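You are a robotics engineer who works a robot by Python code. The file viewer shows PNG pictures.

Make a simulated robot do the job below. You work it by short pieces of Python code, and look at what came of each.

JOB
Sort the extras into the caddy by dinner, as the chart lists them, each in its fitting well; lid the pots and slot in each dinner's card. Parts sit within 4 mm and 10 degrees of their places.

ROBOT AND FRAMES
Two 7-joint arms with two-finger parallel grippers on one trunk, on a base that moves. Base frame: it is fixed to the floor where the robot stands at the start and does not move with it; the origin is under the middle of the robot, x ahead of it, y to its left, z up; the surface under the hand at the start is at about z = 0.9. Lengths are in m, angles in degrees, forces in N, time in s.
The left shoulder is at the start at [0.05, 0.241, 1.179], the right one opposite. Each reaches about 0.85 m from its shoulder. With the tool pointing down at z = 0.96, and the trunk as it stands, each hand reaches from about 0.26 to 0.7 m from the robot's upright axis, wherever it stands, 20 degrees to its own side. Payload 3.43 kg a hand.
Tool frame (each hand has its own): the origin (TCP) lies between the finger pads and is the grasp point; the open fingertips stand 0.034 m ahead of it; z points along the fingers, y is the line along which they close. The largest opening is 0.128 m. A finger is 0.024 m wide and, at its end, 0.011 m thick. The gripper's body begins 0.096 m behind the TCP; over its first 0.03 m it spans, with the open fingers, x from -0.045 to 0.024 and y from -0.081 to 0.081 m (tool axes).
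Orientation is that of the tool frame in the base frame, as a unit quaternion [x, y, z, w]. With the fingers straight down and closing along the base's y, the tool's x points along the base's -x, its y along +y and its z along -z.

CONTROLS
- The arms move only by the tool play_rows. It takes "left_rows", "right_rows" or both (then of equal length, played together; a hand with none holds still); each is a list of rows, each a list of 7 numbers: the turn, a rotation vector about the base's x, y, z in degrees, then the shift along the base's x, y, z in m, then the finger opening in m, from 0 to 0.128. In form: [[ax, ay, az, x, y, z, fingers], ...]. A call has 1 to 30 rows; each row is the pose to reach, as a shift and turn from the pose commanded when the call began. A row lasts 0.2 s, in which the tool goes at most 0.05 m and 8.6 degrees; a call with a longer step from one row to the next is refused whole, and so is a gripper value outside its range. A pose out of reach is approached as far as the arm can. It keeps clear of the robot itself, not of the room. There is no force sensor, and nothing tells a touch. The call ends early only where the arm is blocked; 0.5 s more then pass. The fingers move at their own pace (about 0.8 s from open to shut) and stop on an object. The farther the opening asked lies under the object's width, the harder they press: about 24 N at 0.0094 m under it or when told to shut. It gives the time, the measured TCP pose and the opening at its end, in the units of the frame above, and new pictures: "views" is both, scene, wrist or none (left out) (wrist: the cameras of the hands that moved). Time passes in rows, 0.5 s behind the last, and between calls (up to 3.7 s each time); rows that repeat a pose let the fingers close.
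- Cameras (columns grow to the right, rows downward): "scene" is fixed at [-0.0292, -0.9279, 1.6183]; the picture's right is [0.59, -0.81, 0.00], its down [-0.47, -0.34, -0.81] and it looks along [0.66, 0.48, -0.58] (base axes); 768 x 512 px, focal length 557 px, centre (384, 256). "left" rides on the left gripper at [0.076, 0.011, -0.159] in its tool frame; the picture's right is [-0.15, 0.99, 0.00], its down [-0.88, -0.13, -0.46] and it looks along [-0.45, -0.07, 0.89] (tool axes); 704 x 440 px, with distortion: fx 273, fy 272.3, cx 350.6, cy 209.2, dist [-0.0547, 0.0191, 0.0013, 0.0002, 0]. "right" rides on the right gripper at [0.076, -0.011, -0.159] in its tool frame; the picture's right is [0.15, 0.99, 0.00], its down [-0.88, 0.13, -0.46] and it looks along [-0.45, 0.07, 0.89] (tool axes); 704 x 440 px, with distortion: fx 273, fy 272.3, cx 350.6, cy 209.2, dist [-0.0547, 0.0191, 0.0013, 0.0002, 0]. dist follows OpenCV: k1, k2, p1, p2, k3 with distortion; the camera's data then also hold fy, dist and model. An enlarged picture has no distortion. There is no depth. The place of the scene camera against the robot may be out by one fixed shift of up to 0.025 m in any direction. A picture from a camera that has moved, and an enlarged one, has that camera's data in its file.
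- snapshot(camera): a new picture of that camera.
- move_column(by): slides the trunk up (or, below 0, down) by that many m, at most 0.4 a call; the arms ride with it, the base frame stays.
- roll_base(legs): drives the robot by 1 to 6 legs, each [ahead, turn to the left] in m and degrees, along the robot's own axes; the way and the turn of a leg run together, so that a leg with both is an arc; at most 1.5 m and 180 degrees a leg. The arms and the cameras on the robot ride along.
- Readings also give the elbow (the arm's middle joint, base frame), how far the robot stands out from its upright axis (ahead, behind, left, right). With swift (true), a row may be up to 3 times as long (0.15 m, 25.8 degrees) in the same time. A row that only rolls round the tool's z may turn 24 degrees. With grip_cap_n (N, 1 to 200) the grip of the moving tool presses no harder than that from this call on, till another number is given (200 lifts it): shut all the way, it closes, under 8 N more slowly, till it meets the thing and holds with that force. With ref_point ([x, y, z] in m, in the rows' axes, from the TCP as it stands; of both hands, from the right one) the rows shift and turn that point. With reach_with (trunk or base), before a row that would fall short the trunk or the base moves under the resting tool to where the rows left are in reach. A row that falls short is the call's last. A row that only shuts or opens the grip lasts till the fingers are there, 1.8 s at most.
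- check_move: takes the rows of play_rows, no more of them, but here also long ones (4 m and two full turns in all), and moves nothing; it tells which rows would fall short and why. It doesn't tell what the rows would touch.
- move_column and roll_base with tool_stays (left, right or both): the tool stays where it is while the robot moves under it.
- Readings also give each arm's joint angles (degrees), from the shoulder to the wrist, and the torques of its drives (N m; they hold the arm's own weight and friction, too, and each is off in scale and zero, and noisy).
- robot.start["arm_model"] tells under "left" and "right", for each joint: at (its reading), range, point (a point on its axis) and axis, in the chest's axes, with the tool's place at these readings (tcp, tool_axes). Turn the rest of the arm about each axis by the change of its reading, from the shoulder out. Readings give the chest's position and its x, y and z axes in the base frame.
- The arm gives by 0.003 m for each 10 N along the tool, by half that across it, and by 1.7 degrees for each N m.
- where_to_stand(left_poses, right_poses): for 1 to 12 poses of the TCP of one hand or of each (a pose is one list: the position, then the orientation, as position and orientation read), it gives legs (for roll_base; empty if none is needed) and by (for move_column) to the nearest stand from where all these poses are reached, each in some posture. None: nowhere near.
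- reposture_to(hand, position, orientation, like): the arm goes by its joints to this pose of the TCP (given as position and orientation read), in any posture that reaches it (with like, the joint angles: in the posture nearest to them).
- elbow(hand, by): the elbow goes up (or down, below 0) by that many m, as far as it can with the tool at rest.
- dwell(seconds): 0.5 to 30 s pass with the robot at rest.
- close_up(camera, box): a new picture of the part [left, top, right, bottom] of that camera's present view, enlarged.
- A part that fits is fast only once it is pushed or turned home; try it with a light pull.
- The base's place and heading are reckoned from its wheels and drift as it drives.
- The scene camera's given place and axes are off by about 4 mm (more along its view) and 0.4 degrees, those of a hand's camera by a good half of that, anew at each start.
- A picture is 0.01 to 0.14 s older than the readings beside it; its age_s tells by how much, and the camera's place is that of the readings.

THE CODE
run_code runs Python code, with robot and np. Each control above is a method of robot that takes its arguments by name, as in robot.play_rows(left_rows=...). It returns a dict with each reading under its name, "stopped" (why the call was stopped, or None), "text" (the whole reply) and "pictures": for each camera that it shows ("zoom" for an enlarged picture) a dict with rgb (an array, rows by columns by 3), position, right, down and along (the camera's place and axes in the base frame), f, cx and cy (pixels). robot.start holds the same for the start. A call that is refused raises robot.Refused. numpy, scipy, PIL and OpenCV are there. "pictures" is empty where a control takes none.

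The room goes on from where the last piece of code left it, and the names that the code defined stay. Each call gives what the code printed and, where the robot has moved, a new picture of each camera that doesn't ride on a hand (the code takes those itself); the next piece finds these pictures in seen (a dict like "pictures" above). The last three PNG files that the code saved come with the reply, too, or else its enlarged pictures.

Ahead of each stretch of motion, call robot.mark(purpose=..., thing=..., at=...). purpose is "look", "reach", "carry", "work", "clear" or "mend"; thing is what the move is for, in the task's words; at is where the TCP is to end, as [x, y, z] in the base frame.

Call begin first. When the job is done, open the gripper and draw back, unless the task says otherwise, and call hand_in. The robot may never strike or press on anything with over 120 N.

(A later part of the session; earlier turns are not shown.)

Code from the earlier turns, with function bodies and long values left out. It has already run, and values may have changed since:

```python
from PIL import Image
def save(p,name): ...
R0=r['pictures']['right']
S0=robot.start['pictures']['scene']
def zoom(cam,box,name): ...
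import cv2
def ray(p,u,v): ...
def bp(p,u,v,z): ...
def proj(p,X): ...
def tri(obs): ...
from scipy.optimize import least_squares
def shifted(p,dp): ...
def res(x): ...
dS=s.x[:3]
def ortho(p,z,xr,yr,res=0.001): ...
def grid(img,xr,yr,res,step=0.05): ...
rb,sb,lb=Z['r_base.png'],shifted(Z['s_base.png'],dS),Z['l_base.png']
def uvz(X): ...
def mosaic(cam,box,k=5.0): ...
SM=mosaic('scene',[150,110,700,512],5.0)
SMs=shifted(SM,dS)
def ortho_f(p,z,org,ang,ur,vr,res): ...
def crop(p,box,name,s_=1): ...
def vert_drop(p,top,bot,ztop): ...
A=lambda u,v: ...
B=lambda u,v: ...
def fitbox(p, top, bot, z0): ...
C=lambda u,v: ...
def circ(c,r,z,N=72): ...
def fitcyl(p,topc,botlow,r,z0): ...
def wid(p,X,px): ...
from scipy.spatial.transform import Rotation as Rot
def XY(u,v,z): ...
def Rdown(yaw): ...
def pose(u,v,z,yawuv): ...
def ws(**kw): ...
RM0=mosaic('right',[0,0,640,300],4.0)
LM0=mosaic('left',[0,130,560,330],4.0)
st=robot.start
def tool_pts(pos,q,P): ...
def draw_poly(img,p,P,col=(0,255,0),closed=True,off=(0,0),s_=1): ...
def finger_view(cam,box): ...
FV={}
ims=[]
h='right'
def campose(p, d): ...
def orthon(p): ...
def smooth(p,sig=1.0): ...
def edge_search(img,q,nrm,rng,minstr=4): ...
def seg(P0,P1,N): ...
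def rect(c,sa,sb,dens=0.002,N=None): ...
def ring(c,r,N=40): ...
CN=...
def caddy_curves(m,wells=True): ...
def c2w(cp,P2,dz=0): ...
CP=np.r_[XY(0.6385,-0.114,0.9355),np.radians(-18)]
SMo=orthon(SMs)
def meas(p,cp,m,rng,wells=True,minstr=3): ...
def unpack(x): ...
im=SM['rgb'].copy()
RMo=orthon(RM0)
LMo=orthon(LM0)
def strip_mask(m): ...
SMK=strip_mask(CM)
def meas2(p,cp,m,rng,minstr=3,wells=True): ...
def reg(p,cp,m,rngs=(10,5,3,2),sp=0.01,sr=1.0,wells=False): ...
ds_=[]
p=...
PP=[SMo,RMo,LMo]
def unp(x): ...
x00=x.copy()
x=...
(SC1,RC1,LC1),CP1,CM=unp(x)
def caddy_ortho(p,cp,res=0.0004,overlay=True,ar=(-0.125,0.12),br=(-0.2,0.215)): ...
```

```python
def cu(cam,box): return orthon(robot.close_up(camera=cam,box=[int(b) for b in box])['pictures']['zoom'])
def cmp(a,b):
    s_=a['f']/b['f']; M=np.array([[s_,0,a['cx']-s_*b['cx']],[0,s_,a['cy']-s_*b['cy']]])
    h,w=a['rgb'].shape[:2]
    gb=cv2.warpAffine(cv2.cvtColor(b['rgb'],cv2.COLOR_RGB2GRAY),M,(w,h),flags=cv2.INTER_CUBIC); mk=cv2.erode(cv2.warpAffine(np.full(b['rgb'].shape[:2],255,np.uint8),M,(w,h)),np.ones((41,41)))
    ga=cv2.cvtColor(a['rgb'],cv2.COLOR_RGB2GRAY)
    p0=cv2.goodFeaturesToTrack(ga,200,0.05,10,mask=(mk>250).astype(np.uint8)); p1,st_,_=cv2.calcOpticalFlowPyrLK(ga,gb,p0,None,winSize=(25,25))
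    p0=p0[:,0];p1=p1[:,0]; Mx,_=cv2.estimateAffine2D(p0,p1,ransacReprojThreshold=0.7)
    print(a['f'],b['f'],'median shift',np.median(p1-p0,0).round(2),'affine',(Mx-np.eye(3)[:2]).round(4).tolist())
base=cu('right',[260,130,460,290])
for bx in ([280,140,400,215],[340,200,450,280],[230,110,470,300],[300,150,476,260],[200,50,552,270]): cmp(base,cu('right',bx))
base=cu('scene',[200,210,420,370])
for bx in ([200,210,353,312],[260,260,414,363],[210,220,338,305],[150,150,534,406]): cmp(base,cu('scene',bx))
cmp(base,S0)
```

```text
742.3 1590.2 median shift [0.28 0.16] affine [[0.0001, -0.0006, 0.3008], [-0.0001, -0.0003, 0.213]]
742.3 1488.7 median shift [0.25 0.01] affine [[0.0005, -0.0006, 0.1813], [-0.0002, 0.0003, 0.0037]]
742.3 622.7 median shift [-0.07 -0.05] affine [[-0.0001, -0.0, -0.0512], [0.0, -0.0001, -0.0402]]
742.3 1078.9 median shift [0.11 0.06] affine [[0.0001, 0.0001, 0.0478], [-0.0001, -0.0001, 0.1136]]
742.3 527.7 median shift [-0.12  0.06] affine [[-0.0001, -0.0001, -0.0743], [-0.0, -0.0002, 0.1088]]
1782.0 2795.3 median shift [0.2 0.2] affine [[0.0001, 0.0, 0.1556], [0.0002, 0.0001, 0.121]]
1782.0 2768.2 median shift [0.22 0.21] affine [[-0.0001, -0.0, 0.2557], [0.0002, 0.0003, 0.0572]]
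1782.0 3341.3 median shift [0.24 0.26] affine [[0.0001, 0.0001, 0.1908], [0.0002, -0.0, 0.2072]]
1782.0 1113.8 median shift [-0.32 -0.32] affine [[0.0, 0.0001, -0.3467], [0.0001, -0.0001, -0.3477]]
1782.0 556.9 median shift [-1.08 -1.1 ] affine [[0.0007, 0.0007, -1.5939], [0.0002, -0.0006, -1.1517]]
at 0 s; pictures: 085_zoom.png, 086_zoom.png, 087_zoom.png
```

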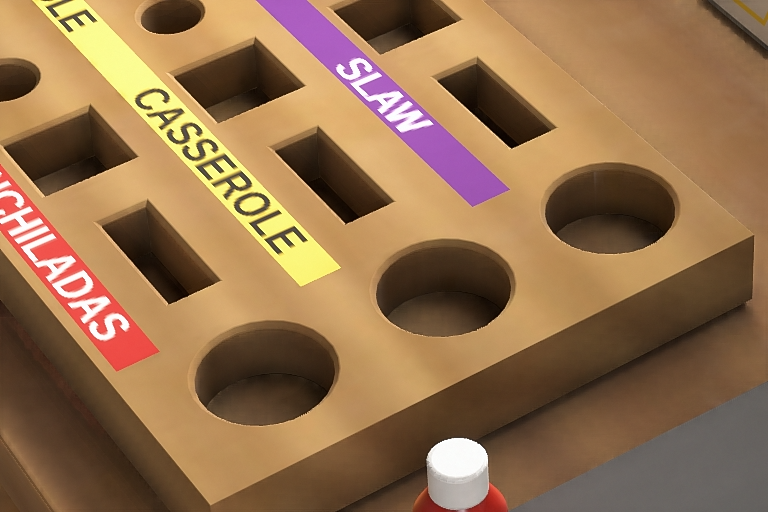

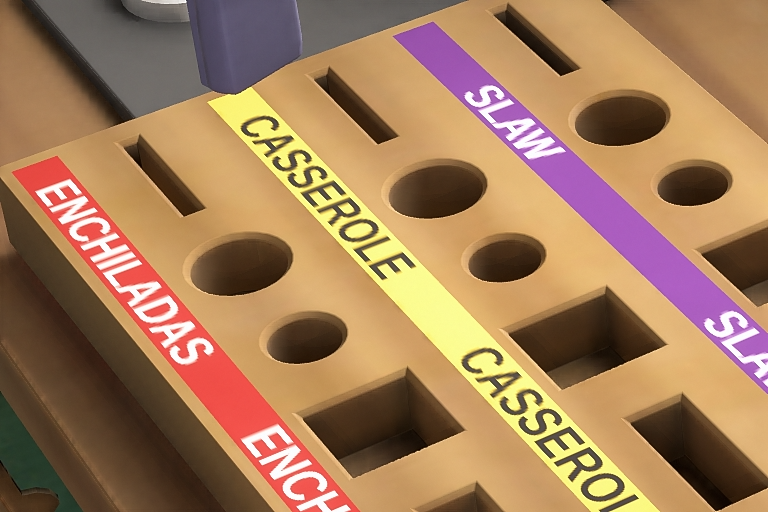

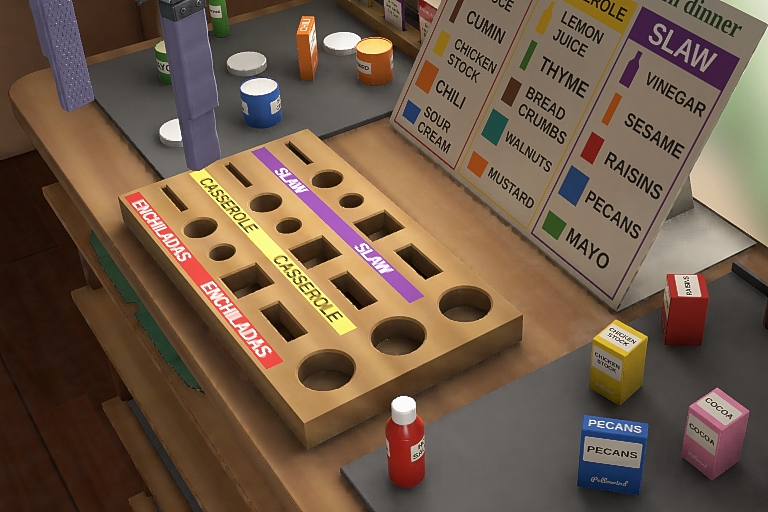

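```python
def cu(cam,box):
    p=orthon(robot.close_up(camera=cam,box=[int(round(b)) for b in box])['pictures']['zoom']); p['cx']-=0.5;p['cy']-=0.5; return p
def rev(prof,N=48):
    a=np.linspace(0,2*np.pi,N,endpoint=False)
    return np.vstack([np.c_[r*np.cos(a),r*np.sin(a),np.full(N,z)] for r,z in prof])
def boxpts(a,b,h,bev=0.0006):
    P=[]
    for i in (1,-1):
        for j in (1,-1):
            for z,k in ((0,1),(h,-1)):
                P+=[(i*a/2,j*(b/2-bev),z+k*bev),(i*(a/2-bev),j*b/2,z+k*bev),(i*(a/2-bev),j*(b/2-bev),z)]
    return np.array(P)
DIM={'bottle':[0.015,0.076,0.010],'tube':[0.011,0.064,0],'sq':[0.034,0.056,0.034],'flat':[0.050,0.064,0.016],'pot':[0.023,0.044,0],'lid':[0.026,0.010,0],'card':[0.050,0.07,0.003]}
def parts(kind,d=None):
    d=DIM[kind] if d is None else d; r,h,c=d
    if kind=='bottle': return [rev([(r-0.002,0),(r,0.002),(r,h*0.66),(r*0.93,h*0.72),(r*0.75,h*0.78),(c*0.8,h*0.83)]),rev([(c,h-0.0135),(c,h-0.001),(c-0.001,h)])]
    if kind in('tube','lid'): return [rev([(r-0.0008,0),(r,0.0008),(r,h-0.001),(r-0.001,h)])]
    if kind=='pot': return [rev([(r-0.001,0),(r,0.001),(r,h)])]
    return [boxpts(r,c,h,0.0006 if kind!='card' else 0.0001)]   # long side along local x
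def place_pts(P,x):  # x: x,y,z,yaw[,tx,ty]
    Rr=Rot.from_euler('z',x[3])
    if len(x)>4: Rr=Rot.from_rotvec([x[4],x[5],0])*Rr
    return Rr.apply(P)+x[:3]
from scipy.spatial import ConvexHull
def hull(q):
    h=ConvexHull(q); return q[h.vertices],h.equations
def sil_meas(p,prs,rng,minstr=5,step=4):
    Hs=[hull(proj(p,P)) for P in prs]; out=[]
    for i,(V,eq) in enumerate(Hs):
        V2=np.vstack([V,V[:1]]); dl=np.linalg.norm(np.diff(V2,axis=0),axis=1); cs=np.r_[0,np.cumsum(dl)]
        s_=np.arange(0,cs[-1],step); q=np.c_[np.interp(s_,cs,V2[:,0]),np.interp(s_,cs,V2[:,1])]
        nr=eq[(q@eq[:,:2].T+eq[:,2]).argmax(1),:2]
        keep=np.ones(len(q),bool)
        for j,(V_,e_) in enumerate(Hs):
            if j!=i: keep&=(q@e_[:,:2].T+e_[:,2]).max(1)>3
        e,ok,b=edge_search(smooth(p),q,nr,rng,minstr)
        if 'mask' in p:
            ii=np.clip(np.round(q).astype(int),0,np.array(p['mask'].shape[::-1])-1); keep&=~p['mask'][ii[:,1],ii[:,0]]
        out.append(e[ok&keep])
    return out
def sil_res(p,prs,E):
    o=[]
    for P,e in zip(prs,E):
        eq=hull(proj(p,P))[1]; o.append((e@eq[:,:2].T+eq[:,2]).max(1) if len(e) else np.zeros(0))
    return np.concatenate(o)
def fit_item(ps,kind,x0,sig,rngs=(12,6,3,2),dsig=None,verbose=True):
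    x0=np.array(x0,float); nx=len(x0); d0=np.array(DIM[kind],float); sg=np.r_[sig,dsig if dsig is not None else [0,0,0]].astype(float)
    fr=sg>0; full0=np.r_[x0,d0]; y=np.zeros(fr.sum())
    def mk(y):
        f=full0.copy(); f[fr]+=y*sg[fr]; return f,[place_pts(P,f[:nx]) for P in parts(kind,f[nx:])]
    for rng in rngs:
        prs=mk(y)[1]; E=[sil_meas(p,prs,rng) for p in ps]; sc_=max(0.6,rng/5)
        def f(y):
            prs=mk(y)[1]; r_=np.concatenate([sil_res(p,prs,e) for p,e in zip(ps,E)]); return np.r_[np.sign(r_)*np.sqrt(np.log1p((r_/sc_)**2)),y]
        y=least_squares(f,y,diff_step=None,x_scale=1.0,max_nfev=30).x
    fl,prs=mk(y); r_=np.concatenate([sil_res(p,prs,e) for p,e in zip(ps,E)])
    return fl[:nx],fl[nx:],(int((np.abs(r_)<1).sum()),len(r_))
def show_item(p,kind,x,d=None,size=300,pad=25):
    prs=[place_pts(P,x) for P in parts(kind,d)]; q=proj(p,np.vstack(prs)); c=(q.min(0)+q.max(0))/2; w=(q.max(0)-q.min(0)).max()+2*pad; s_=size/w
    M=np.array([[s_,0,size/2-s_*c[0]],[0,s_,size/2-s_*c[1]]]); im=cv2.warpAffine(p['rgb'],M,(size,size),flags=cv2.INTER_CUBIC)
    for P in prs:
        V=hull(proj(p,P))[0]*s_+M[:,2]; cv2.polylines(im,[np.round(V*16).astype(np.int32)],True,(0,255,0),1,cv2.LINE_AA,4)
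    return im
IT={'hot':('bottle',0.4281,-0.5342,0),'lemon':('bottle',0.3694,-0.6842,0),'soy':('bottle',0.3623,-0.7618,0),'vinegar':('bottle',0.5536,-0.8614,0),
'cumin':('tube',0.7714,-0.7004,0),'sesame':('tube',0.7088,-0.8564,0),'thyme':('tube',0.8889,0.1613,0),
'raisins':('sq',0.7103,-0.6344,33.5),'chicken':('sq',0.6137,-0.6205,-6.2),'cocoa':('sq',0.5871,-0.7248,-15.4),'bread':('sq',0.6004,-0.795,-26.4),
'pecans':('flat',0.5152,-0.6713,115.7),'walnuts':('flat',0.6232,-0.8619,22.9),'chili':('flat',0.8838,-0.0075,34.7),
'sour':('pot',0.7602,-0.0456,0),'mustard':('pot',0.9216,-0.0883,0),'lid1':('lid',0.8409,0.0624,0),'lid2':('lid',0.9583,0.0012,0)}
POS={};ims=[]
for k,(kind,X,Y,yw) in IT.items():
    q=proj(SMs,[X,Y,0.93])[0]; X0=bp(SC1,*q,0.931)
    x,d,st_=fit_item([SC1],kind,[X0[0],X0[1],0.905,np.radians(yw)],[0.004,0.004,0,0.1 if kind in('sq','flat') else 0],(6,3,2),dsig=[0.002,0.002,0.002 if DIM[kind][2] else 0])
    POS[k]=x; print(k,x[:3].round(4),np.degrees(x[3]).round(1),d.round(4),st_); ims.append(show_item(SC1,kind,x,d,240))
Image.fromarray(np.vstack([np.hstack(ims[i:i+6]) for i in (0,6,12)])).save('a.png')
ims=[]
for k in ('hot','lemon','soy','vinegar','pecans','cocoa'):
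    kind=IT[k][0]; x,d,st_=fit_item([SC1,RC1],kind,POS[k],[0.004,0.004,0.004,0.1 if kind in('sq','flat') else 0],(10,6,3,2),dsig=[0.002,0.002,0.002])
    print('2cam',k,x[:3].round(4),np.degrees(x[3]).round(1),d.round(4),st_); ims.append(show_item(RC1,kind,x,d,240))
Image.fromarray(np.hstack(ims)).save('b.png')
```

```text
hot [ 0.429  -0.5348  0.905 ] 0.0 [0.015  0.0806 0.0094] (115, 130)
lemon [ 0.3701 -0.6855  0.905 ] 0.0 [0.0151 0.0806 0.0094] (123, 145)
soy [ 0.3627 -0.7634  0.905 ] 0.0 [0.0149 0.0804 0.0094] (110, 146)
vinegar [ 0.5538 -0.8632  0.905 ] 0.0 [0.0151 0.0801 0.0095] (122, 132)
cumin [ 0.7726 -0.7018  0.905 ] 0.0 [0.0109 0.0654 0.    ] (66, 97)
sesame [ 0.7096 -0.8578  0.905 ] 0.0 [0.0112 0.0648 0.    ] (107, 112)
thyme [0.8888 0.1604 0.905 ] 0.0 [0.011 0.066 0.   ] (75, 78)
raisins [ 0.7102 -0.6359  0.905 ] 34.3 [0.033  0.058  0.0339] (123, 134)
chicken [ 0.6148 -0.6212  0.905 ] -6.0 [0.034  0.0582 0.0339] (144, 144)
cocoa [ 0.5885 -0.7259  0.905 ] -15.4 [0.0341 0.0581 0.0339] (155, 155)
bread [ 0.6022 -0.7964  0.905 ] -26.5 [0.0351 0.0564 0.0327] (112, 115)
pecans [ 0.5175 -0.6717  0.905 ] 115.3 [0.05   0.0646 0.0175] (167, 169)
walnuts [ 0.6243 -0.864   0.905 ] 23.3 [0.0504 0.0656 0.0155] (103, 128)
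chili [ 0.8831 -0.0087  0.905 ] 34.6 [0.051  0.0655 0.0157] (96, 96)
sour [ 0.7605 -0.0457  0.905 ] 0.0 [0.0229 0.0437 0.    ] (83, 92)
mustard [ 0.9206 -0.09    0.905 ] 0.0 [0.0228 0.046  0.    ] (79, 91)
lid1 [0.8424 0.0645 0.905 ] 0.0 [0.0255 0.0101 0.    ] (64, 65)
lid2 [9.583e-01 6.000e-04 9.050e-01] 0.0 [0.0255 0.0101 0.    ] (51, 56)
2cam hot [ 0.4265 -0.537   0.9089] 0.0 [0.0149 0.0801 0.0093] (200, 223)
2cam lemon [ 0.368  -0.6868  0.9088] 0.0 [0.015  0.0798 0.0094] (259, 289)
2cam soy [ 0.3607 -0.7643  0.9083] 0.0 [0.0148 0.0802 0.0094] (229, 293)
2cam vinegar [ 0.5505 -0.8636  0.9088] 0.0 [0.0151 0.0798 0.0094] (210, 234)
2cam pecans [ 0.5137 -0.6735  0.909 ] 115.7 [0.0498 0.0617 0.0159] (232, 266)
2cam cocoa [ 0.5848 -0.7271  0.9093] -15.3 [0.0339 0.0576 0.0337] (280, 280)
at 0 s; pictures: a.png, b.png
```

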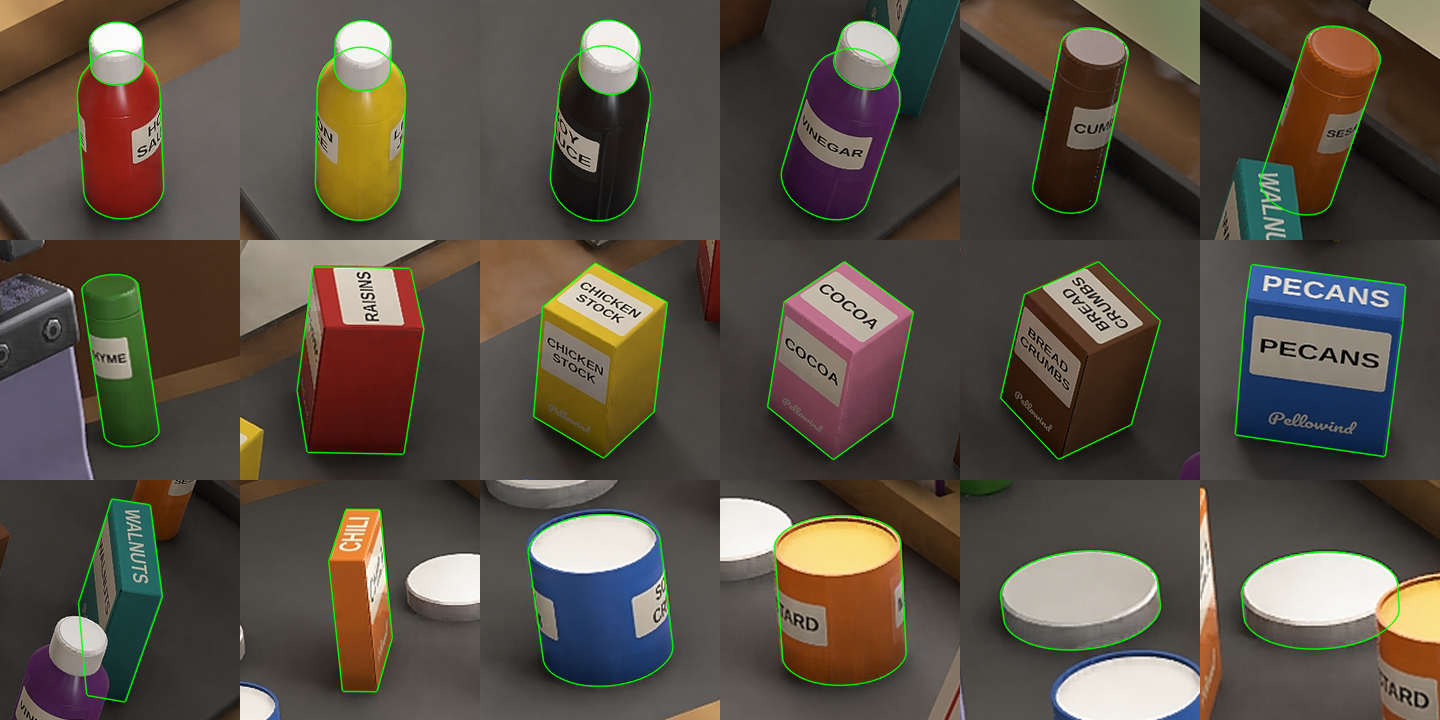

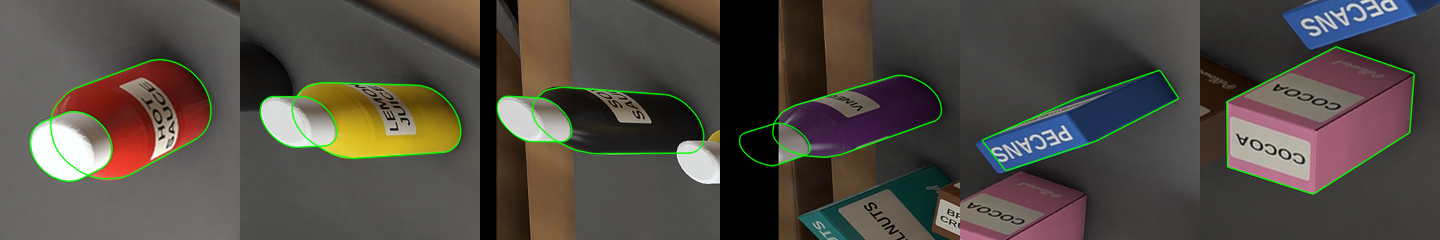

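```python
DIM={'bottle':[0.015,0.080,0.0094],'tube':[0.011,0.065,0],'sq':[0.034,0.058,0.034],'flat':[0.050,0.065,0.016],'pot':[0.023,0.046,0],'lid':[0.0255,0.010,0],'card':[0.050,0.07,0.003]}
ZM=0.9086
for k,(kind,X,Y,yw) in IT.items():
    q=proj(SC1,POS[k][:3])[0]; X0=bp(SC1,*q,ZM)
    x,d,st_=fit_item([SC1],kind,[X0[0],X0[1],ZM,POS[k][3]],[0.004,0.004,0,0.1 if kind in('sq','flat') else 0],(4,3,2)); POS[k]=x
    print(k,x[:2].round(4),uvz(x[:3])[:2],np.degrees(x[3]).round(1)+18,st_)
dR=np.r_[RC1['position']-RMo['position'],Rot.align_vectors([RC1['right'],RC1['along']],[RMo['right'],RMo['along']])[0].as_rotvec()]
def wellshape(kind,ins=0.0):
    m=CM
    if kind=='card': return np.vstack([l[0] for l in rect((0,m['b_card']),m['card_a']-2*ins,m['card_b']-2*ins,N=(30,10))])
    if kind=='sq': return np.vstack([l[0] for l in rect((0,0),m['sq']-2*ins,m['sq']-2*ins,N=(30,30))])
    if kind=='flat': return np.vstack([l[0] for l in rect((0,m['b_flat']),m['flat_a']-2*ins,m['flat_b']-2*ins,N=(30,20))])
    kk={'bottle':'bot','tube':'tube','pot':'pot'}[kind]; return ring((0,m['b_'+kk]),m['d_'+kk]/2-ins,80)[0][0]
ims=[]
for kind in ('bottle','tube','sq','flat','pot','card'):
    row=0 if kind!='pot' else -1
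    P=wellshape(kind)+[row*CM['pitch'],0]; c=proj(R0,c2w(CP1,P.mean(0)))[0]
    p=campose(cu('right',[c[0]-58,c[1]-37,c[0]+58,c[1]+37]),dR)
    c=proj(p,c2w(CP1,P.mean(0)))[0]; s_=2.2; M=np.array([[s_,0,220-s_*c[0]],[0,s_,220-s_*c[1]]])
    im=cv2.warpAffine((255*(p['rgb']/255.)**0.55).astype(np.uint8),M,(440,440),flags=cv2.INTER_CUBIC)
    for D,col in ((0.0,(0,255,0)),(0.020,(255,0,0)),(0.025,(0,255,255)),(0.030,(255,255,0))):
        Q=wellshape(kind,0.0016 if D else 0)+[row*CM['pitch'],0]
        for q in proj(p,c2w(CP1,Q,-D))*s_+M[:,2]: cv2.circle(im,tuple(np.round(q*16).astype(int).tolist()),12,col,-1,cv2.LINE_AA,4)
    ims.append(im)
Image.fromarray(np.vstack([np.hstack(ims[:3]),np.hstack(ims[3:])])).save('a.png')
```

```text
hot [ 0.4268 -0.5368] [ 0.5717 -0.3787] 18.0 (115, 129)
lemon [ 0.3681 -0.6868] [ 0.5623 -0.5394] 18.0 (125, 146)
soy [ 0.3608 -0.7643] [ 0.5793 -0.6154] 18.0 (114, 149)
vinegar [ 0.5507 -0.8636] [ 0.7906 -0.6512] 18.0 (120, 130)
cumin [ 0.7685 -0.7031] [ 0.9482 -0.4312] 18.0 (58, 95)
sesame [ 0.7055 -0.8582] [ 0.9361 -0.5982] 18.0 (99, 112)
thyme [0.8848 0.1556] [0.7935 0.4214] 18.0 (71, 76)
raisins [ 0.7068 -0.6372] [ 0.8691 -0.3876] 51.5 (110, 125)
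chicken [ 0.6115 -0.6228] [ 0.774  -0.4034] 12.7 (142, 144)
cocoa [ 0.5852 -0.727 ] [ 0.7812 -0.5105] 3.1999999999999993 (147, 155)
bread [ 0.598  -0.7973] [ 0.8151 -0.5735] -6.300000000000001 (95, 125)
pecans [ 0.5146 -0.6731] [ 0.6974 -0.4812] 133.3 (130, 169)
walnuts [ 0.6211 -0.8641] [ 0.8577 -0.6299] 41.2 (105, 123)
chili [ 0.8785 -0.0134] [0.8396 0.2587] 52.8 (94, 95)
sour [ 0.7565 -0.0502] [0.735  0.1861] 18.0 (85, 92)
mustard [ 0.9154 -0.0944] [0.8997 0.1931] 18.0 (76, 92)
lid1 [0.838  0.0595] [0.7786 0.3155] 18.0 (63, 67)
lid2 [ 0.9532 -0.0042] [0.9079 0.2906] 18.0 (53, 57)
at 0 s; pictures: a.png
```

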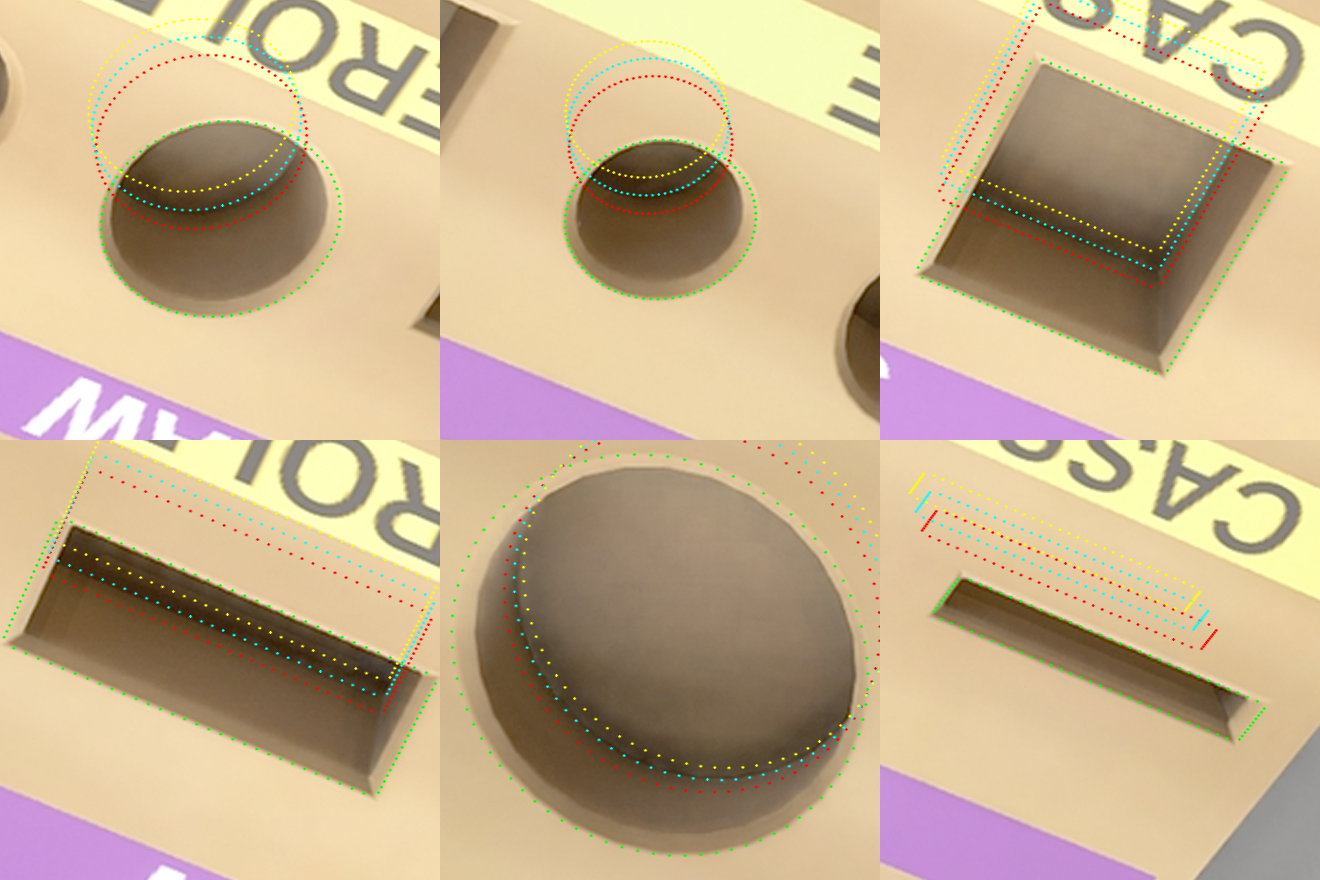

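```python
WD=0.026
CMD={'right':dict(p=np.array([0.3886,-0.3268,1.208]),R=Rdown(0),w=0.128),'left':dict(p=np.array([0.4299,0.095,1.1292]),R=Rdown(0.1),w=0.128)}
LAST={'r':robot.start}; LOG=[]
def yaw_of(R_): v=R_.apply([-1,0,0]); return np.degrees(np.arctan2(v[1],v[0]))
def blend_path(P,rad):
    P=[np.array(q,float) for q in P]; out=[P[0]]
    for i in range(1,len(P)-1):
        a,b,c=P[i-1],P[i],P[i+1]; la,lc=np.linalg.norm(b-a),np.linalg.norm(c-b); r_=rad[i-1] if np.ndim(rad) else rad
        ra=min(r_,la*(0.95 if i==1 else 0.5)); rc_=min(r_,lc*(0.95 if i==len(P)-2 else 0.5))
        A_=b+(a-b)/la*ra; C_=b+(c-b)/lc*rc_
        for s_ in np.linspace(0,1,25): out.append((1-s_)**2*A_+2*s_*(1-s_)*b+s_*s_*C_)
    out.append(P[-1]); out=np.array(out); cs=np.r_[0,np.cumsum(np.linalg.norm(np.diff(out,axis=0),axis=1))]
    ss=np.linspace(0,cs[-1],400); return np.stack([np.interp(ss,cs,out[:,k]) for k in range(3)],1),cs[-1]
def plan(hand,vias,dyaw=0.0,w=None,rad=0.05,vmax=0.045,turn=(0,1),wspan=(0,1),slow_start=0.0,slow_end=0.0,vslow=0.012,acc=0.016,tilt=None,start=None):
    c=CMD[hand] if start is None else start; D,L=blend_path([c['p']]+list(vias),rad); s_=np.linspace(0,L,400); fr=s_/L
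    ramp=lambda a,b: np.clip((fr-a)/(b-a),0,1)
    rp=ramp(*turn); rp=0.6*rp+0.4*(rp*rp*(3-2*rp))
    ds=L/399; v=np.full(400,vmax)
    tot=np.hypot(dyaw,0 if tilt is None else np.linalg.norm(tilt))
    v=np.minimum(v,8.0/np.maximum(np.abs(np.gradient(rp*tot,ds)),1e-6))
    v[s_<slow_start]=np.minimum(v[s_<slow_start],vslow); v[s_>L-slow_end]=np.minimum(v[s_>L-slow_end],vslow)
    v[0]=min(v[0],0.006); v[-1]=min(v[-1],0.003)
    for i in range(1,400): v[i]=min(v[i],np.sqrt(v[i-1]**2+2*acc*ds))
    for i in range(398,-1,-1): v[i]=min(v[i],np.sqrt(v[i+1]**2+2*acc*0.8*ds))
    T=np.r_[0,np.cumsum(2*ds/(v[1:]+v[:-1]))]; N=int(np.ceil(T[-1])); ts=np.arange(1,N+1)*T[-1]/N
    w1=c['w'] if w is None else w; rows=[]
    for tt in ts:
        pp=np.array([np.interp(tt,T,D[:,k]) for k in range(3)]); a=np.interp(tt,T,rp)
        Rr=Rot.from_euler('z',a*dyaw,degrees=True)
        if tilt is not None: Rr=Rot.from_rotvec(a*np.asarray(tilt),degrees=True)*Rr
        ww=c['w']+(w1-c['w'])*np.interp(tt,T,ramp(*wspan))
        rows.append([*Rr.as_rotvec(degrees=True),*(pp-c['p']),ww])
    return [[float(x) for x in r_] for r_ in rows]
def play(hand,rows,quiet=False,**kw):
    r=robot.play_rows(**{hand+'_rows':rows},**kw); c=CMD[hand]; l=rows[-1]
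    c['p']=c['p']+np.array(l[3:6]); c['R']=Rot.from_rotvec(l[:3],degrees=True)*c['R']; c['w']=l[6]
    LAST['r']=r; dp=np.array(r[hand+'_position'])-c['p']; dr=(Rot.from_quat(r[hand+'_orientation'])*c['R'].inv()).as_rotvec(degrees=True)
    LOG.append((hand,c['p'].copy(),c['R'],dp,dr))
    if not quiet or r['stopped']: print('%s rows %d t=%.1f stopped=%s cmd=%s yaw=%.1f  read-cmd mm=%s deg=%s w=%.4f q=%s elbow=%s'%(hand,len(rows),r['clock'],r['stopped'],c['p'].round(4),yaw_of(c['R']),(dp*1000).round(1),dr.round(2),r[hand+'_width'],np.round(r[hand+'_joint angles']).astype(int).tolist(),np.round(r[hand+'_elbow'],2)))
    if r['stopped']: print(r['text']); raise RuntimeError('stopped')
    return r
def check(hand,poses):
    c=CMD[hand]; rows=[]
    for p_,yw in poses: rows.append([*(Rdown(yw)*c['R'].inv()).as_rotvec(degrees=True),*(np.asarray(p_)-c['p']),c['w']])
    r=robot.check_move(**{hand+'_rows':[[float(x) for x in q] for q in rows]}); print(r['text'])
BW={'card':'b_card','bottle':'b_bot','tube':'b_tube','flat':'b_flat','pot':'b_pot'}
def well(cp,row,kind): return c2w(cp,[[{'ench':-1,'cass':0,'slaw':1}[row]*CM['pitch'],CM[BW[kind]] if kind in BW else 0.0]])[0]
at=lambda X,z: np.array([X[0],X[1],z])
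w1,w2=well(CP1,'ench','bottle'),well(CP1,'cass','bottle')
for yw in (-50,-63,-80):
    check('right',[(at(POS['hot'],1.05),yw),(at(POS['hot'],0.975),yw),(at(POS['hot'],1.03),yw),(at(w1,1.025),yw),(at(w1,0.975),yw),(at(w1,1.05),yw),(at(POS['lemon'],1.05),yw),(at(POS['lemon'],0.975),yw),(at(POS['lemon'],1.06),yw),(at(w2,1.06),yw),(at(w2,0.975),yw)])
rows=plan('right',[at(POS['hot'],1.10),at(POS['hot'],1.05)],-63,w=0.056,turn=(0,0.9)); print(np.round(rows,3))
```

```text
right hand would fall short: row 4, 5, 6, 10, 11 (row 4: joint 1, 2 at its end (1 is at the shoulder); short by 0.019 m and 0.0 degrees; another posture of the arm reaches the last pose; with reach_with the robot looks for a place from which the rows are in reach)
right hand would fall short: row 4, 5, 6, 10, 11 (row 4: joint 1, 2 at its end (1 is at the shoulder); short by 0.019 m and 0.0 degrees; another posture of the arm reaches the last pose; with reach_with the robot looks for a place from which the rows are in reach)
right hand would fall short: row 4, 5, 6, 10, 11 (row 4: joint 1, 2 at its end (1 is at the shoulder); short by 0.019 m and 0.0 degrees; another posture of the arm reaches the last pose; with reach_with the robot looks for a place from which the rows are in reach)
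[[ 0.0000e+00  0.0000e+00 -2.2920e+00  2.0000e-03 -1.2000e-02 -6.0000e-03
   1.2400e-01]
 [ 0.0000e+00  0.0000e+00 -8.4210e+00  7.0000e-03 -3.8000e-02 -1.9000e-02
   1.1700e-01]
 [ 0.0000e+00  0.0000e+00 -1.6351e+01  1.2000e-02 -6.5000e-02 -3.3000e-02
   1.0900e-01]
 [ 0.0000e+00  0.0000e+00 -2.4281e+01  1.6000e-02 -8.9000e-02 -4.6000e-02
   1.0200e-01]
 [ 0.0000e+00  0.0000e+00 -3.2211e+01  2.0000e-02 -1.1300e-01 -5.8000e-02
   9.5000e-02]
 [ 0.0000e+00  0.0000e+00 -4.0140e+01  2.5000e-02 -1.3600e-01 -7.0000e-02
   8.8000e-02]
 [ 0.0000e+00  0.0000e+00 -4.8070e+01  2.9000e-02 -1.6100e-01 -8.3000e-02
   8.1000e-02]
 [ 0.0000e+00  0.0000e+00 -5.6000e+01  3.4000e-02 -1.8700e-01 -1.0000e-01
   7.3000e-02]
 [ 0.0000e+00  0.0000e+00 -6.2519e+01  3.7000e-02 -2.0500e-01 -1.2700e-01
   6.4000e-02]
 [ 0.0000e+00  0.0000e+00 -6.3000e+01  3.8000e-02 -2.1000e-01 -1.4900e-01
   5.8000e-02]
 [ 0.0000e+00  0.0000e+00 -6.3000e+01  3.8000e-02 -2.1000e-01 -1.5800e-01
   5.6000e-02]]
at 0 s; pictures: scene
```

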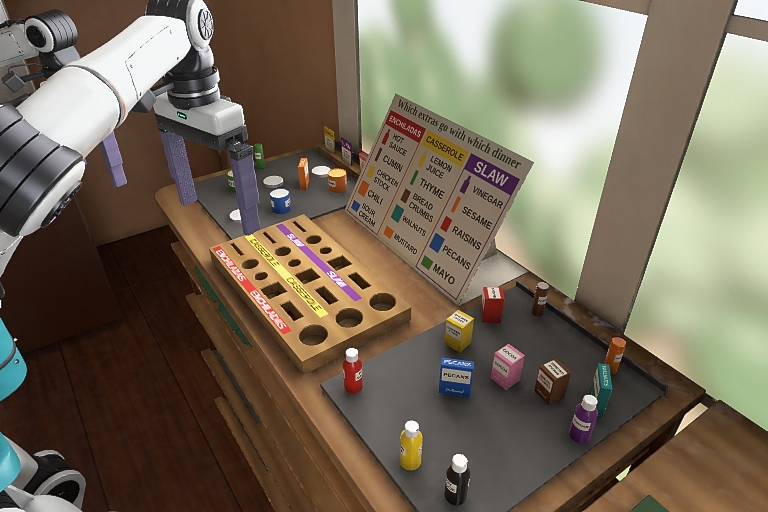

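```python
np.set_printoptions(suppress=True,linewidth=170)
AM=robot.start['arm_model']
def rodr(a,th_):
    K=np.array([[0,-a[2],a[1]],[a[2],0,-a[0]],[-a[1],a[0],0]]); return np.eye(3)+np.sin(th_)*K+(1-np.cos(th_))*K@K
def fk(hand,q):
    m=AM[hand]; Rm=np.eye(3); tt=np.zeros(3); pts_=[]; axs=[]
    for i in range(7):
        a=np.array(m['axis'][i]); a/=np.linalg.norm(a); p0=np.array(m['point'][i])
        pts_.append(Rm@p0+tt); axs.append(Rm@a)
        Ri=rodr(a,np.radians(q[i]-m['at'][i])); tt=Rm@(p0-Ri@p0)+tt; Rm=Rm@Ri
    return Rm@np.array(m['tcp'])+tt, Rm@np.array(m['tool_axes']).T, np.array(pts_), np.array(axs)
def ik(hand,p_,Rt,q0,iters=80,center=0.0):
    rg=np.array(AM[hand]['range']); q=np.array(q0,float); mid=rg.mean(1); hw=(rg[:,1]-rg[:,0])/2
    for it in range(iters):
        P,Rm,pts_,axs=fk(hand,q); e=np.r_[p_-P,0.25*Rot.from_matrix(Rt@Rm.T).as_rotvec()]
        J=np.vstack([np.cross(axs,P-pts_).T,0.25*axs.T]); Ji=J.T@np.linalg.inv(J@J.T+1e-4*np.eye(6))
        dq=Ji@e
        if center and it<iters-10: z=(q-mid)/hw; dq+=(np.eye(7)-np.linalg.pinv(J)@J)@(-center*z**5)
        elif np.linalg.norm(e)<2e-4: break
        q=np.clip(q+np.clip(np.degrees(dq),-15,15),rg[:,0],rg[:,1])
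    return q,np.linalg.norm(e),pts_
def to_chest(X,yaw,stand):  # stand: x,y,heading,chest z
    Rz=Rot.from_euler('z',-stand[2],degrees=True); return Rz.apply(np.asarray(X)-[stand[0],stand[1],stand[3]]),(Rz*Rdown(yaw)).as_matrix()
rng_=np.random.default_rng(0)
S_0=(0,0,0,1.179)
def families(hand,X,yaw,stand,N=40):
    rg=np.array(AM[hand]['range']); p_,Rt=to_chest(X,yaw,stand); sols=[]
    for i in range(N):
        q,e,pts_=ik(hand,p_,Rt,rng_.uniform(rg[:,0],rg[:,1])*0.8,90,0.3)
        if e<1e-3 and not any(np.abs(q-s_[0]).max()<20 for s_ in sols): sols.append((q,pts_[3]+[0,0,stand[3]]))
    for q,el in sols: print('  ',q.round(0),el.round(2),'margin',np.minimum(q-rg[:,0],rg[:,1]-q).min().round(0))
for nm,X in (('hot',at(POS['hot'],1.05)),('w1',at(w1,0.975))):
    for yw in (0,-63):
        print(nm,yw); families('right',X,yw,S_0)
```

```text
hot 0
   [ 109.   -2.   94.   81. -109.  -90.  -78.] [ 0.34 -0.25  1.28] margin 21.0
   [-24. 142. -15.  81. -29.  66. 161.] [ 0.16 -0.44  1.39] margin 5.0
   [-25. 116.  19.  81. 115. -86.  -0.] [ 0.13 -0.52  1.3 ] margin 29.0
   [ 107.   77.  -92.   81.   92. -106.    4.] [ 0.14 -0.54  1.21] margin 9.0
   [114.  -2. 100.  81.  65.  85. 104.] [ 0.33 -0.25  1.3 ] margin 21.0
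hot -63
   [ 143.   15.  139.   81.   15.   63. -165.] [ 0.24 -0.33  1.41] margin 7.0
   [106.  -3.  91.  81.  74.  93. 165.] [ 0.35 -0.25  1.27] margin 7.0
   [ 107.   77.  -92.   81.   92. -106.   67.] [ 0.14 -0.54  1.21] margin 9.0
   [-25. 116.  18.  81. 115. -86.  63.] [ 0.13 -0.52  1.3 ] margin 29.0
   [ 109.   -2.   94.   81. -109.  -90.  -15.] [ 0.34 -0.25  1.28] margin 21.0
   [ 109.   77.  -94.   81.  -88.  105. -113.] [ 0.14 -0.54  1.21] margin 10.0
   [ -23.  120.   12.   81.  -61.   82. -119.] [ 0.13 -0.51  1.32] margin 27.0
w1 0
   [ 97.  33. -95.  81.  96. -90.  48.] [ 0.32 -0.39  1.21] margin 25.0
   [  99.   33.  -99.   81.  -82.   88. -132.] [ 0.32 -0.39  1.22] margin 27.0
w1 -63
   [ 97.  33. -95.  81.  96. -89. 111.] [ 0.32 -0.39  1.21] margin 26.0
   [ 100.   32. -100.   81.  -81.   87.  -70.] [ 0.32 -0.39  1.22] margin 28.0
at 0 s; pictures: none, as the robot has not moved
```

```python
for h in ('right','left'):
    P,Rm,pts_,axs=fk(h,[0]*7); print(h,P.round(4),'\n',Rm.round(3),'\n',pts_.round(4),'\n',axs.round(3))
```

```text
right [ 0.05   -0.2412 -0.846 ] 
 [[-1. -0. -0.]
 [-0.  1. -0.]
 [ 0. -0. -1.]] 
 [[ 0.05   -0.1767  0.    ]
 [ 0.05   -0.2411  0.    ]
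 [ 0.05   -0.241  -0.0931]
 [ 0.07   -0.241  -0.31  ]
 [ 0.05   -0.241  -0.406 ]
 [ 0.05   -0.2412 -0.61  ]
 [ 0.05   -0.2411 -0.665 ]] 
 [[ 0. -1.  0.]
 [-1.  0.  0.]
 [ 0. -0. -1.]
 [ 0. -1.  0.]
 [ 0. -0. -1.]
 [ 0. -1.  0.]
 [-0. -0. -1.]]
left [ 0.0498  0.2412 -0.8459] 
 [[-1.  0. -0.]
 [ 0.  1.  0.]
 [ 0.  0. -1.]] 
 [[ 0.05    0.1768  0.    ]
 [ 0.05    0.2412  0.    ]
 [ 0.05    0.2411 -0.093 ]
 [ 0.07    0.2411 -0.3099]
 [ 0.05    0.2411 -0.4059]
 [ 0.0499  0.2412 -0.6099]
 [ 0.0499  0.2412 -0.6649]] 
 [[ 0. -1.  0.]
 [ 1.  0. -0.]
 [ 0.  0.  1.]
 [-0. -1. -0.]
 [ 0. -0.  1.]
 [-0. -1. -0.]
 [ 0. -0.  1.]]
at 0 s; pictures: none, as the robot has not moved
```

```python
q4s=np.linspace(8,144,600); E0=np.array([0.02,0,-0.31])
W0s=E0+Rot.from_euler('y',-q4s[:,None],degrees=True).apply([-0.02,0,-0.30]); D0s=np.linalg.norm(W0s,axis=1)
RG=np.array(AM['left']['range']); PH=np.radians(np.arange(-180,180,4.0))
def aik(hand,X,yaw,stand,flip=-1):
    p_,Rt=to_chest(X,yaw,stand)
    if hand=='right': Mi=np.diag([1,-1,1]); p_=Mi@p_; Rt=Mi@Rt@Mi
    w=p_-0.236*Rt[:,2]-[0.05,0.2412,0]; d=np.linalg.norm(w)
    if d>D0s[0] or d<D0s[-1]: return None,d,None
    q4=np.interp(-d,-D0s,q4s); w0=E0+Rot.from_euler('y',-q4,degrees=True).apply([-0.02,0,-0.30])
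    a0=w0/d; b0=E0-(E0@a0)*a0; b0/=np.linalg.norm(b0); F0=np.c_[a0,b0,np.cross(a0,b0)]
    a=w/d; up=np.array([0,0,1.])-a[2]*a; up/=np.linalg.norm(up); sd=np.cross(up,a)   # sd: to the outside (left of reach)
    b=np.cos(PH)[:,None]*sd+np.sin(PH)[:,None]*up
    Rs=np.stack([np.tile(a,(len(PH),1)),b,np.cross(a,b)],2)@F0.T
    e=Rot.from_matrix(Rs).as_euler('YXZ',degrees=True); q1,q2,q3=-e[:,0],e[:,1],e[:,2]
    Rw=(Rs@Rot.from_euler('y',-q4,degrees=True).as_matrix()).transpose(0,2,1)@Rt@np.diag([-1,1,-1])
    f=Rot.from_matrix(Rw).as_euler('ZYZ',degrees=True); q5,q6,q7=f[:,0],-f[:,1],f[:,2]
    if flip>0: q5=(q5+360)%360-180; q6=-q6; q7=(q7+360)%360-180
    Q=np.c_[q1,q2,q3,np.full(len(PH),q4),q5,q6,q7]; el=Rs@E0+[0.05,0.2412,stand[3]]
    return Q,d,el
def best(hand,X,yaw,stand,use7=False,flip=-1):
    Q,d,el=aik(hand,X,yaw,stand,flip)
    if Q is None: return -99,d,None,None
    mg=np.minimum(Q-RG[:,0],RG[:,1]-Q); mg[:,1]=np.minimum(mg[:,1],90-Q[:,1]+np.where(np.abs(Q[:,0]-30)<60,8,0))
    m_=mg[:,:7 if use7 else 6].min(1); m_[np.abs(PH)>np.radians(100)]=-99; i=m_.argmax(); return m_[i],d,Q[i],np.degrees(PH[i])
def stand_uv(u,v,h,z=1.229): X=XY(u,v,0); return (X[0],X[1],h-18,z)
POS['mayo']=np.r_[XY(0.692,0.347,ZM),0];POS['lid3']=np.r_[XY(0.635,0.208,ZM),0]
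for k,v in (('c_cass',0.378),('c_slaw',0.288),('c_ench',0.198)): POS[k]=np.r_[XY(0.99,v,ZM),0]
DEST={'hot':('ench','bottle'),'cumin':('ench','tube'),'chicken':('ench','sq'),'chili':('ench','flat'),'sour':('ench','pot'),
'lemon':('cass','bottle'),'thyme':('cass','tube'),'bread':('cass','sq'),'walnuts':('cass','flat'),'mustard':('cass','pot'),
'vinegar':('slaw','bottle'),'sesame':('slaw','tube'),'raisins':('slaw','sq'),'pecans':('slaw','flat'),'mayo':('slaw','pot'),
'lid1':('cass','pot'),'lid2':('slaw','pot'),'lid3':('ench','pot'),'c_cass':('cass','card'),'c_slaw':('slaw','card'),'c_ench':('ench','card')}
def score(hand,names,stand,verbose=False):
    out=[]
    for k in names:
        for tag,X in (('pick',POS[k]),('well',well(CP1,*DEST[k]))):
            for z in (0.97,1.05):
                m_,d,q,ph=best(hand,at(X,z),-18,stand); out.append((m_,k,tag,z,d))
                if verbose: print(k,tag,z,round(m_),round(d,3),None if q is None else q.round(0),ph)
    return min(out)
RS=['cumin','sesame','vinegar','walnuts','pecans','raisins','chicken','bread']
import warnings; warnings.filterwarnings('ignore')
def supp(h): h=np.radians(abs(h)); return max(0.16*np.cos(h)+0.18*np.sin(h),0.09*np.cos(h)+0.235*np.sin(h))
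for h in (0,10,20,30,40,50):
    for v in (-0.15,-0.22,-0.29,-0.36):
        u=0.49+0.04*(v+0.2)-0.04-supp(h); s_=score('right',RS,stand_uv(u,v,h)); print(h,round(u,3),v,'%.0f %s %s %.2f %.3f'%s_)
```

```text
0 0.292 -0.15 -99 sesame pick 0.97 0.630
0 0.289 -0.22 -99 cumin pick 1.05 0.612
0 0.286 -0.29 -99 cumin pick 0.97 0.620
0 0.284 -0.36 -99 cumin pick 0.97 0.638
10 0.263 -0.15 -99 sesame pick 0.97 0.622
10 0.26 -0.22 6 vinegar well 1.05 0.573
10 0.258 -0.29 -99 vinegar well 0.97 0.628
10 0.255 -0.36 -99 cumin pick 0.97 0.623
20 0.24 -0.15 -99 sesame pick 0.97 0.615
20 0.237 -0.22 12 vinegar pick 1.05 0.482
20 0.234 -0.29 -0 vinegar well 1.05 0.606
20 0.232 -0.36 -99 sesame well 0.97 0.622
30 0.223 -0.15 -99 sesame pick 1.05 0.612
30 0.221 -0.22 6 pecans pick 1.05 0.327
30 0.218 -0.29 8 vinegar pick 1.05 0.449
30 0.215 -0.36 -99 vinegar well 0.97 0.632
40 0.214 -0.15 -1 pecans pick 1.05 0.346
40 0.211 -0.22 1 pecans pick 1.05 0.318
40 0.208 -0.29 2 vinegar pick 1.05 0.445
40 0.205 -0.36 5 vinegar pick 1.05 0.420
50 0.211 -0.15 -99 chicken well 0.97 0.209
50 0.208 -0.22 -1 vinegar pick 1.05 0.485
50 0.206 -0.29 -1 vinegar pick 1.05 0.445
50 0.203 -0.36 -0 vinegar pick 1.05 0.414
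at 0 s; pictures: none, as the robot has not moved
```

```python
for z in (1.179,1.229):
  for h in (15,20,25):
    for v in (-0.19,-0.22,-0.25):
        u=0.49+0.04*(v+0.2)-0.04-supp(h); s_=score('right',RS,stand_uv(u,v,h,z)); print(z,h,round(u,3),v,'%.0f %s %s %.2f %.3f'%s_)
LS=['thyme','chili','sour','mustard','mayo','lid1','lid2','lid3']; CS=['c_cass','c_slaw','c_ench']
for h in (0,-10,-20,-30,-40,-50,-60,-70):
    for v in (-0.1,-0.03,0.04,0.11,0.18,0.25):
        u=0.49+0.04*(v+0.2)-0.04-supp(h); S_=stand_uv(u,v,h); print(h,round(u,3),v,'%.0f %s %s %.2f %.3f'%score('left',LS,S_),' | %.0f %s %s %.2f %.3f'%score('left',CS,S_))
```

```text
1.179 15 0.249 -0.19 -99 sesame pick 1.05 0.615
1.179 15 0.248 -0.22 13 vinegar well 1.05 0.569
1.179 15 0.247 -0.25 4 vinegar well 1.05 0.593
1.179 20 0.238 -0.19 -99 sesame pick 1.05 0.611
1.179 20 0.237 -0.22 6 vinegar pick 1.05 0.490
1.179 20 0.236 -0.25 8 vinegar pick 1.05 0.478
1.179 25 0.229 -0.19 3 pecans pick 1.05 0.351
1.179 25 0.228 -0.22 3 pecans pick 1.05 0.345
1.179 25 0.227 -0.25 4 vinegar pick 1.05 0.476
1.229 15 0.249 -0.19 12 vinegar pick 1.05 0.497
1.229 15 0.248 -0.22 13 pecans pick 1.05 0.346
1.229 15 0.247 -0.25 6 vinegar well 1.05 0.586
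1.229 20 0.238 -0.19 10 pecans pick 1.05 0.344
1.229 20 0.237 -0.22 12 vinegar pick 1.05 0.482
1.229 20 0.236 -0.25 12 vinegar pick 1.05 0.470
1.229 25 0.229 -0.19 7 vinegar pick 1.05 0.494
1.229 25 0.228 -0.22 6 pecans pick 1.05 0.333
1.229 25 0.227 -0.25 9 vinegar pick 1.05 0.467
0 0.294 -0.1 5 lid2 well 1.05 0.550  | -99 c_cass pick 0.97 0.688
0 0.297 -0.03 -15 lid2 well 1.05 0.601  | -99 c_cass pick 0.97 0.665
0 0.3 0.04 -99 lid1 well 0.97 0.616  | -99 c_cass pick 0.97 0.648
0 0.302 0.11 -99 lid1 well 0.97 0.677  | -99 c_cass pick 0.97 0.639
0 0.305 0.18 -99 chili well 0.97 0.641  | -99 c_cass pick 0.97 0.637
0 0.308 0.25 -99 chili well 0.97 0.707  | -99 c_cass pick 0.97 0.642
-10 0.265 -0.1 7 mayo pick 1.05 0.404  | -99 c_cass pick 0.97 0.681
-10 0.268 -0.03 2 lid2 well 1.05 0.584  | -99 c_cass pick 0.97 0.656
-10 0.271 0.04 -99 lid2 well 0.97 0.637  | -99 c_cass pick 0.97 0.638
-10 0.274 0.11 -99 lid1 well 0.97 0.661  | -99 c_cass pick 0.97 0.627
-10 0.276 0.18 -99 chili well 0.97 0.625  | -99 c_cass pick 0.97 0.624
-10 0.279 0.25 -99 chili well 0.97 0.691  | -99 c_cass pick 0.97 0.628
-20 0.242 -0.1 4 mayo pick 1.05 0.403  | -99 c_cass pick 0.97 0.675
-20 0.245 -0.03 7 mayo pick 1.05 0.364  | -99 c_cass pick 0.97 0.647
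-20 0.248 0.04 -99 lid2 well 0.97 0.612  | -99 c_cass pick 0.97 0.627
-20 0.25 0.11 -99 lid1 well 0.97 0.637  | -99 c_cass pick 0.97 0.613
-20 0.253 0.18 -99 lid1 well 0.97 0.700  | -99 c_ench pick 0.97 0.637
-20 0.256 0.25 -99 chili well 0.97 0.669  | -99 c_cass pick 1.05 0.613
-30 0.225 -0.1 1 mayo pick 1.05 0.405  | -99 c_cass pick 0.97 0.669
-30 0.228 -0.03 1 mayo pick 1.05 0.361  | -99 c_cass pick 0.97 0.639
-30 0.231 0.04 3 mayo pick 1.05 0.327  | -99 c_cass pick 0.97 0.615
-30 0.234 0.11 -99 lid2 well 0.97 0.639  | 14 c_ench well 0.97 0.293
-30 0.237 0.18 -99 lid1 well 0.97 0.670  | -99 c_ench pick 0.97 0.613
-30 0.239 0.25 -99 chili well 0.97 0.639  | -99 c_ench pick 0.97 0.633
-40 0.216 -0.1 -2 mayo pick 1.05 0.412  | -99 c_cass pick 0.97 0.666
-40 0.219 -0.03 -1 mayo pick 1.05 0.363  | -99 c_cass pick 0.97 0.632
-40 0.221 0.04 -99 lid3 pick 0.97 0.222  | -99 c_ench well 0.97 0.206
-40 0.224 0.11 -99 lid3 pick 0.97 0.225  | 6 c_ench well 0.97 0.256
-40 0.227 0.18 -99 lid1 well 0.97 0.634  | 18 c_ench well 0.97 0.314
-40 0.23 0.25 -99 lid1 well 0.97 0.699  | 21 c_ench pick 1.05 0.605
-50 0.213 -0.1 -99 thyme well 0.97 0.224  | -99 c_cass pick 0.97 0.667
-50 0.216 -0.03 -3 mayo pick 1.05 0.372  | -99 c_cass pick 0.97 0.629
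-50 0.219 0.04 -99 lid3 pick 0.97 0.207  | -99 c_ench well 0.97 0.167
-50 0.222 0.11 -99 lid3 pick 0.97 0.199  | -99 c_ench well 0.97 0.215
-50 0.224 0.18 -99 lid2 well 0.97 0.621  | 9 c_ench well 0.97 0.273
-50 0.227 0.25 -99 lid1 well 0.97 0.658  | 14 c_cass pick 1.05 0.549
-60 0.205 -0.1 -99 chili well 0.97 0.206  | -99 c_cass pick 0.97 0.681
-60 0.208 -0.03 -99 thyme well 0.97 0.225  | -99 c_cass pick 0.97 0.640
-60 0.211 0.04 -99 lid3 pick 0.97 0.212  | -99 c_cass well 0.97 0.206
-60 0.214 0.11 -99 lid3 pick 0.97 0.190  | -99 c_ench well 0.97 0.179
-60 0.217 0.18 -99 lid3 pick 0.97 0.192  | 1 c_ench well 0.97 0.234
-60 0.219 0.25 -99 lid1 well 0.97 0.618  | 7 c_cass pick 1.05 0.542
-70 0.202 -0.1 -99 chili well 0.97 0.171  | -99 c_cass pick 0.97 0.702
-70 0.205 -0.03 -99 chili well 0.97 0.224  | -99 c_cass pick 0.97 0.657
-70 0.208 0.04 -7 mayo pick 1.05 0.367  | -99 c_cass pick 0.97 0.618
-70 0.211 0.11 -99 lid3 pick 0.97 0.192  | -99 c_cass well 0.97 0.207
-70 0.214 0.18 -99 lid3 pick 0.97 0.179  | -99 c_ench well 0.97 0.195
-70 0.216 0.25 -99 lid3 pick 0.97 0.193  | 3 c_cass pick 1.05 0.541
at 0 s; pictures: none, as the robot has not moved
```

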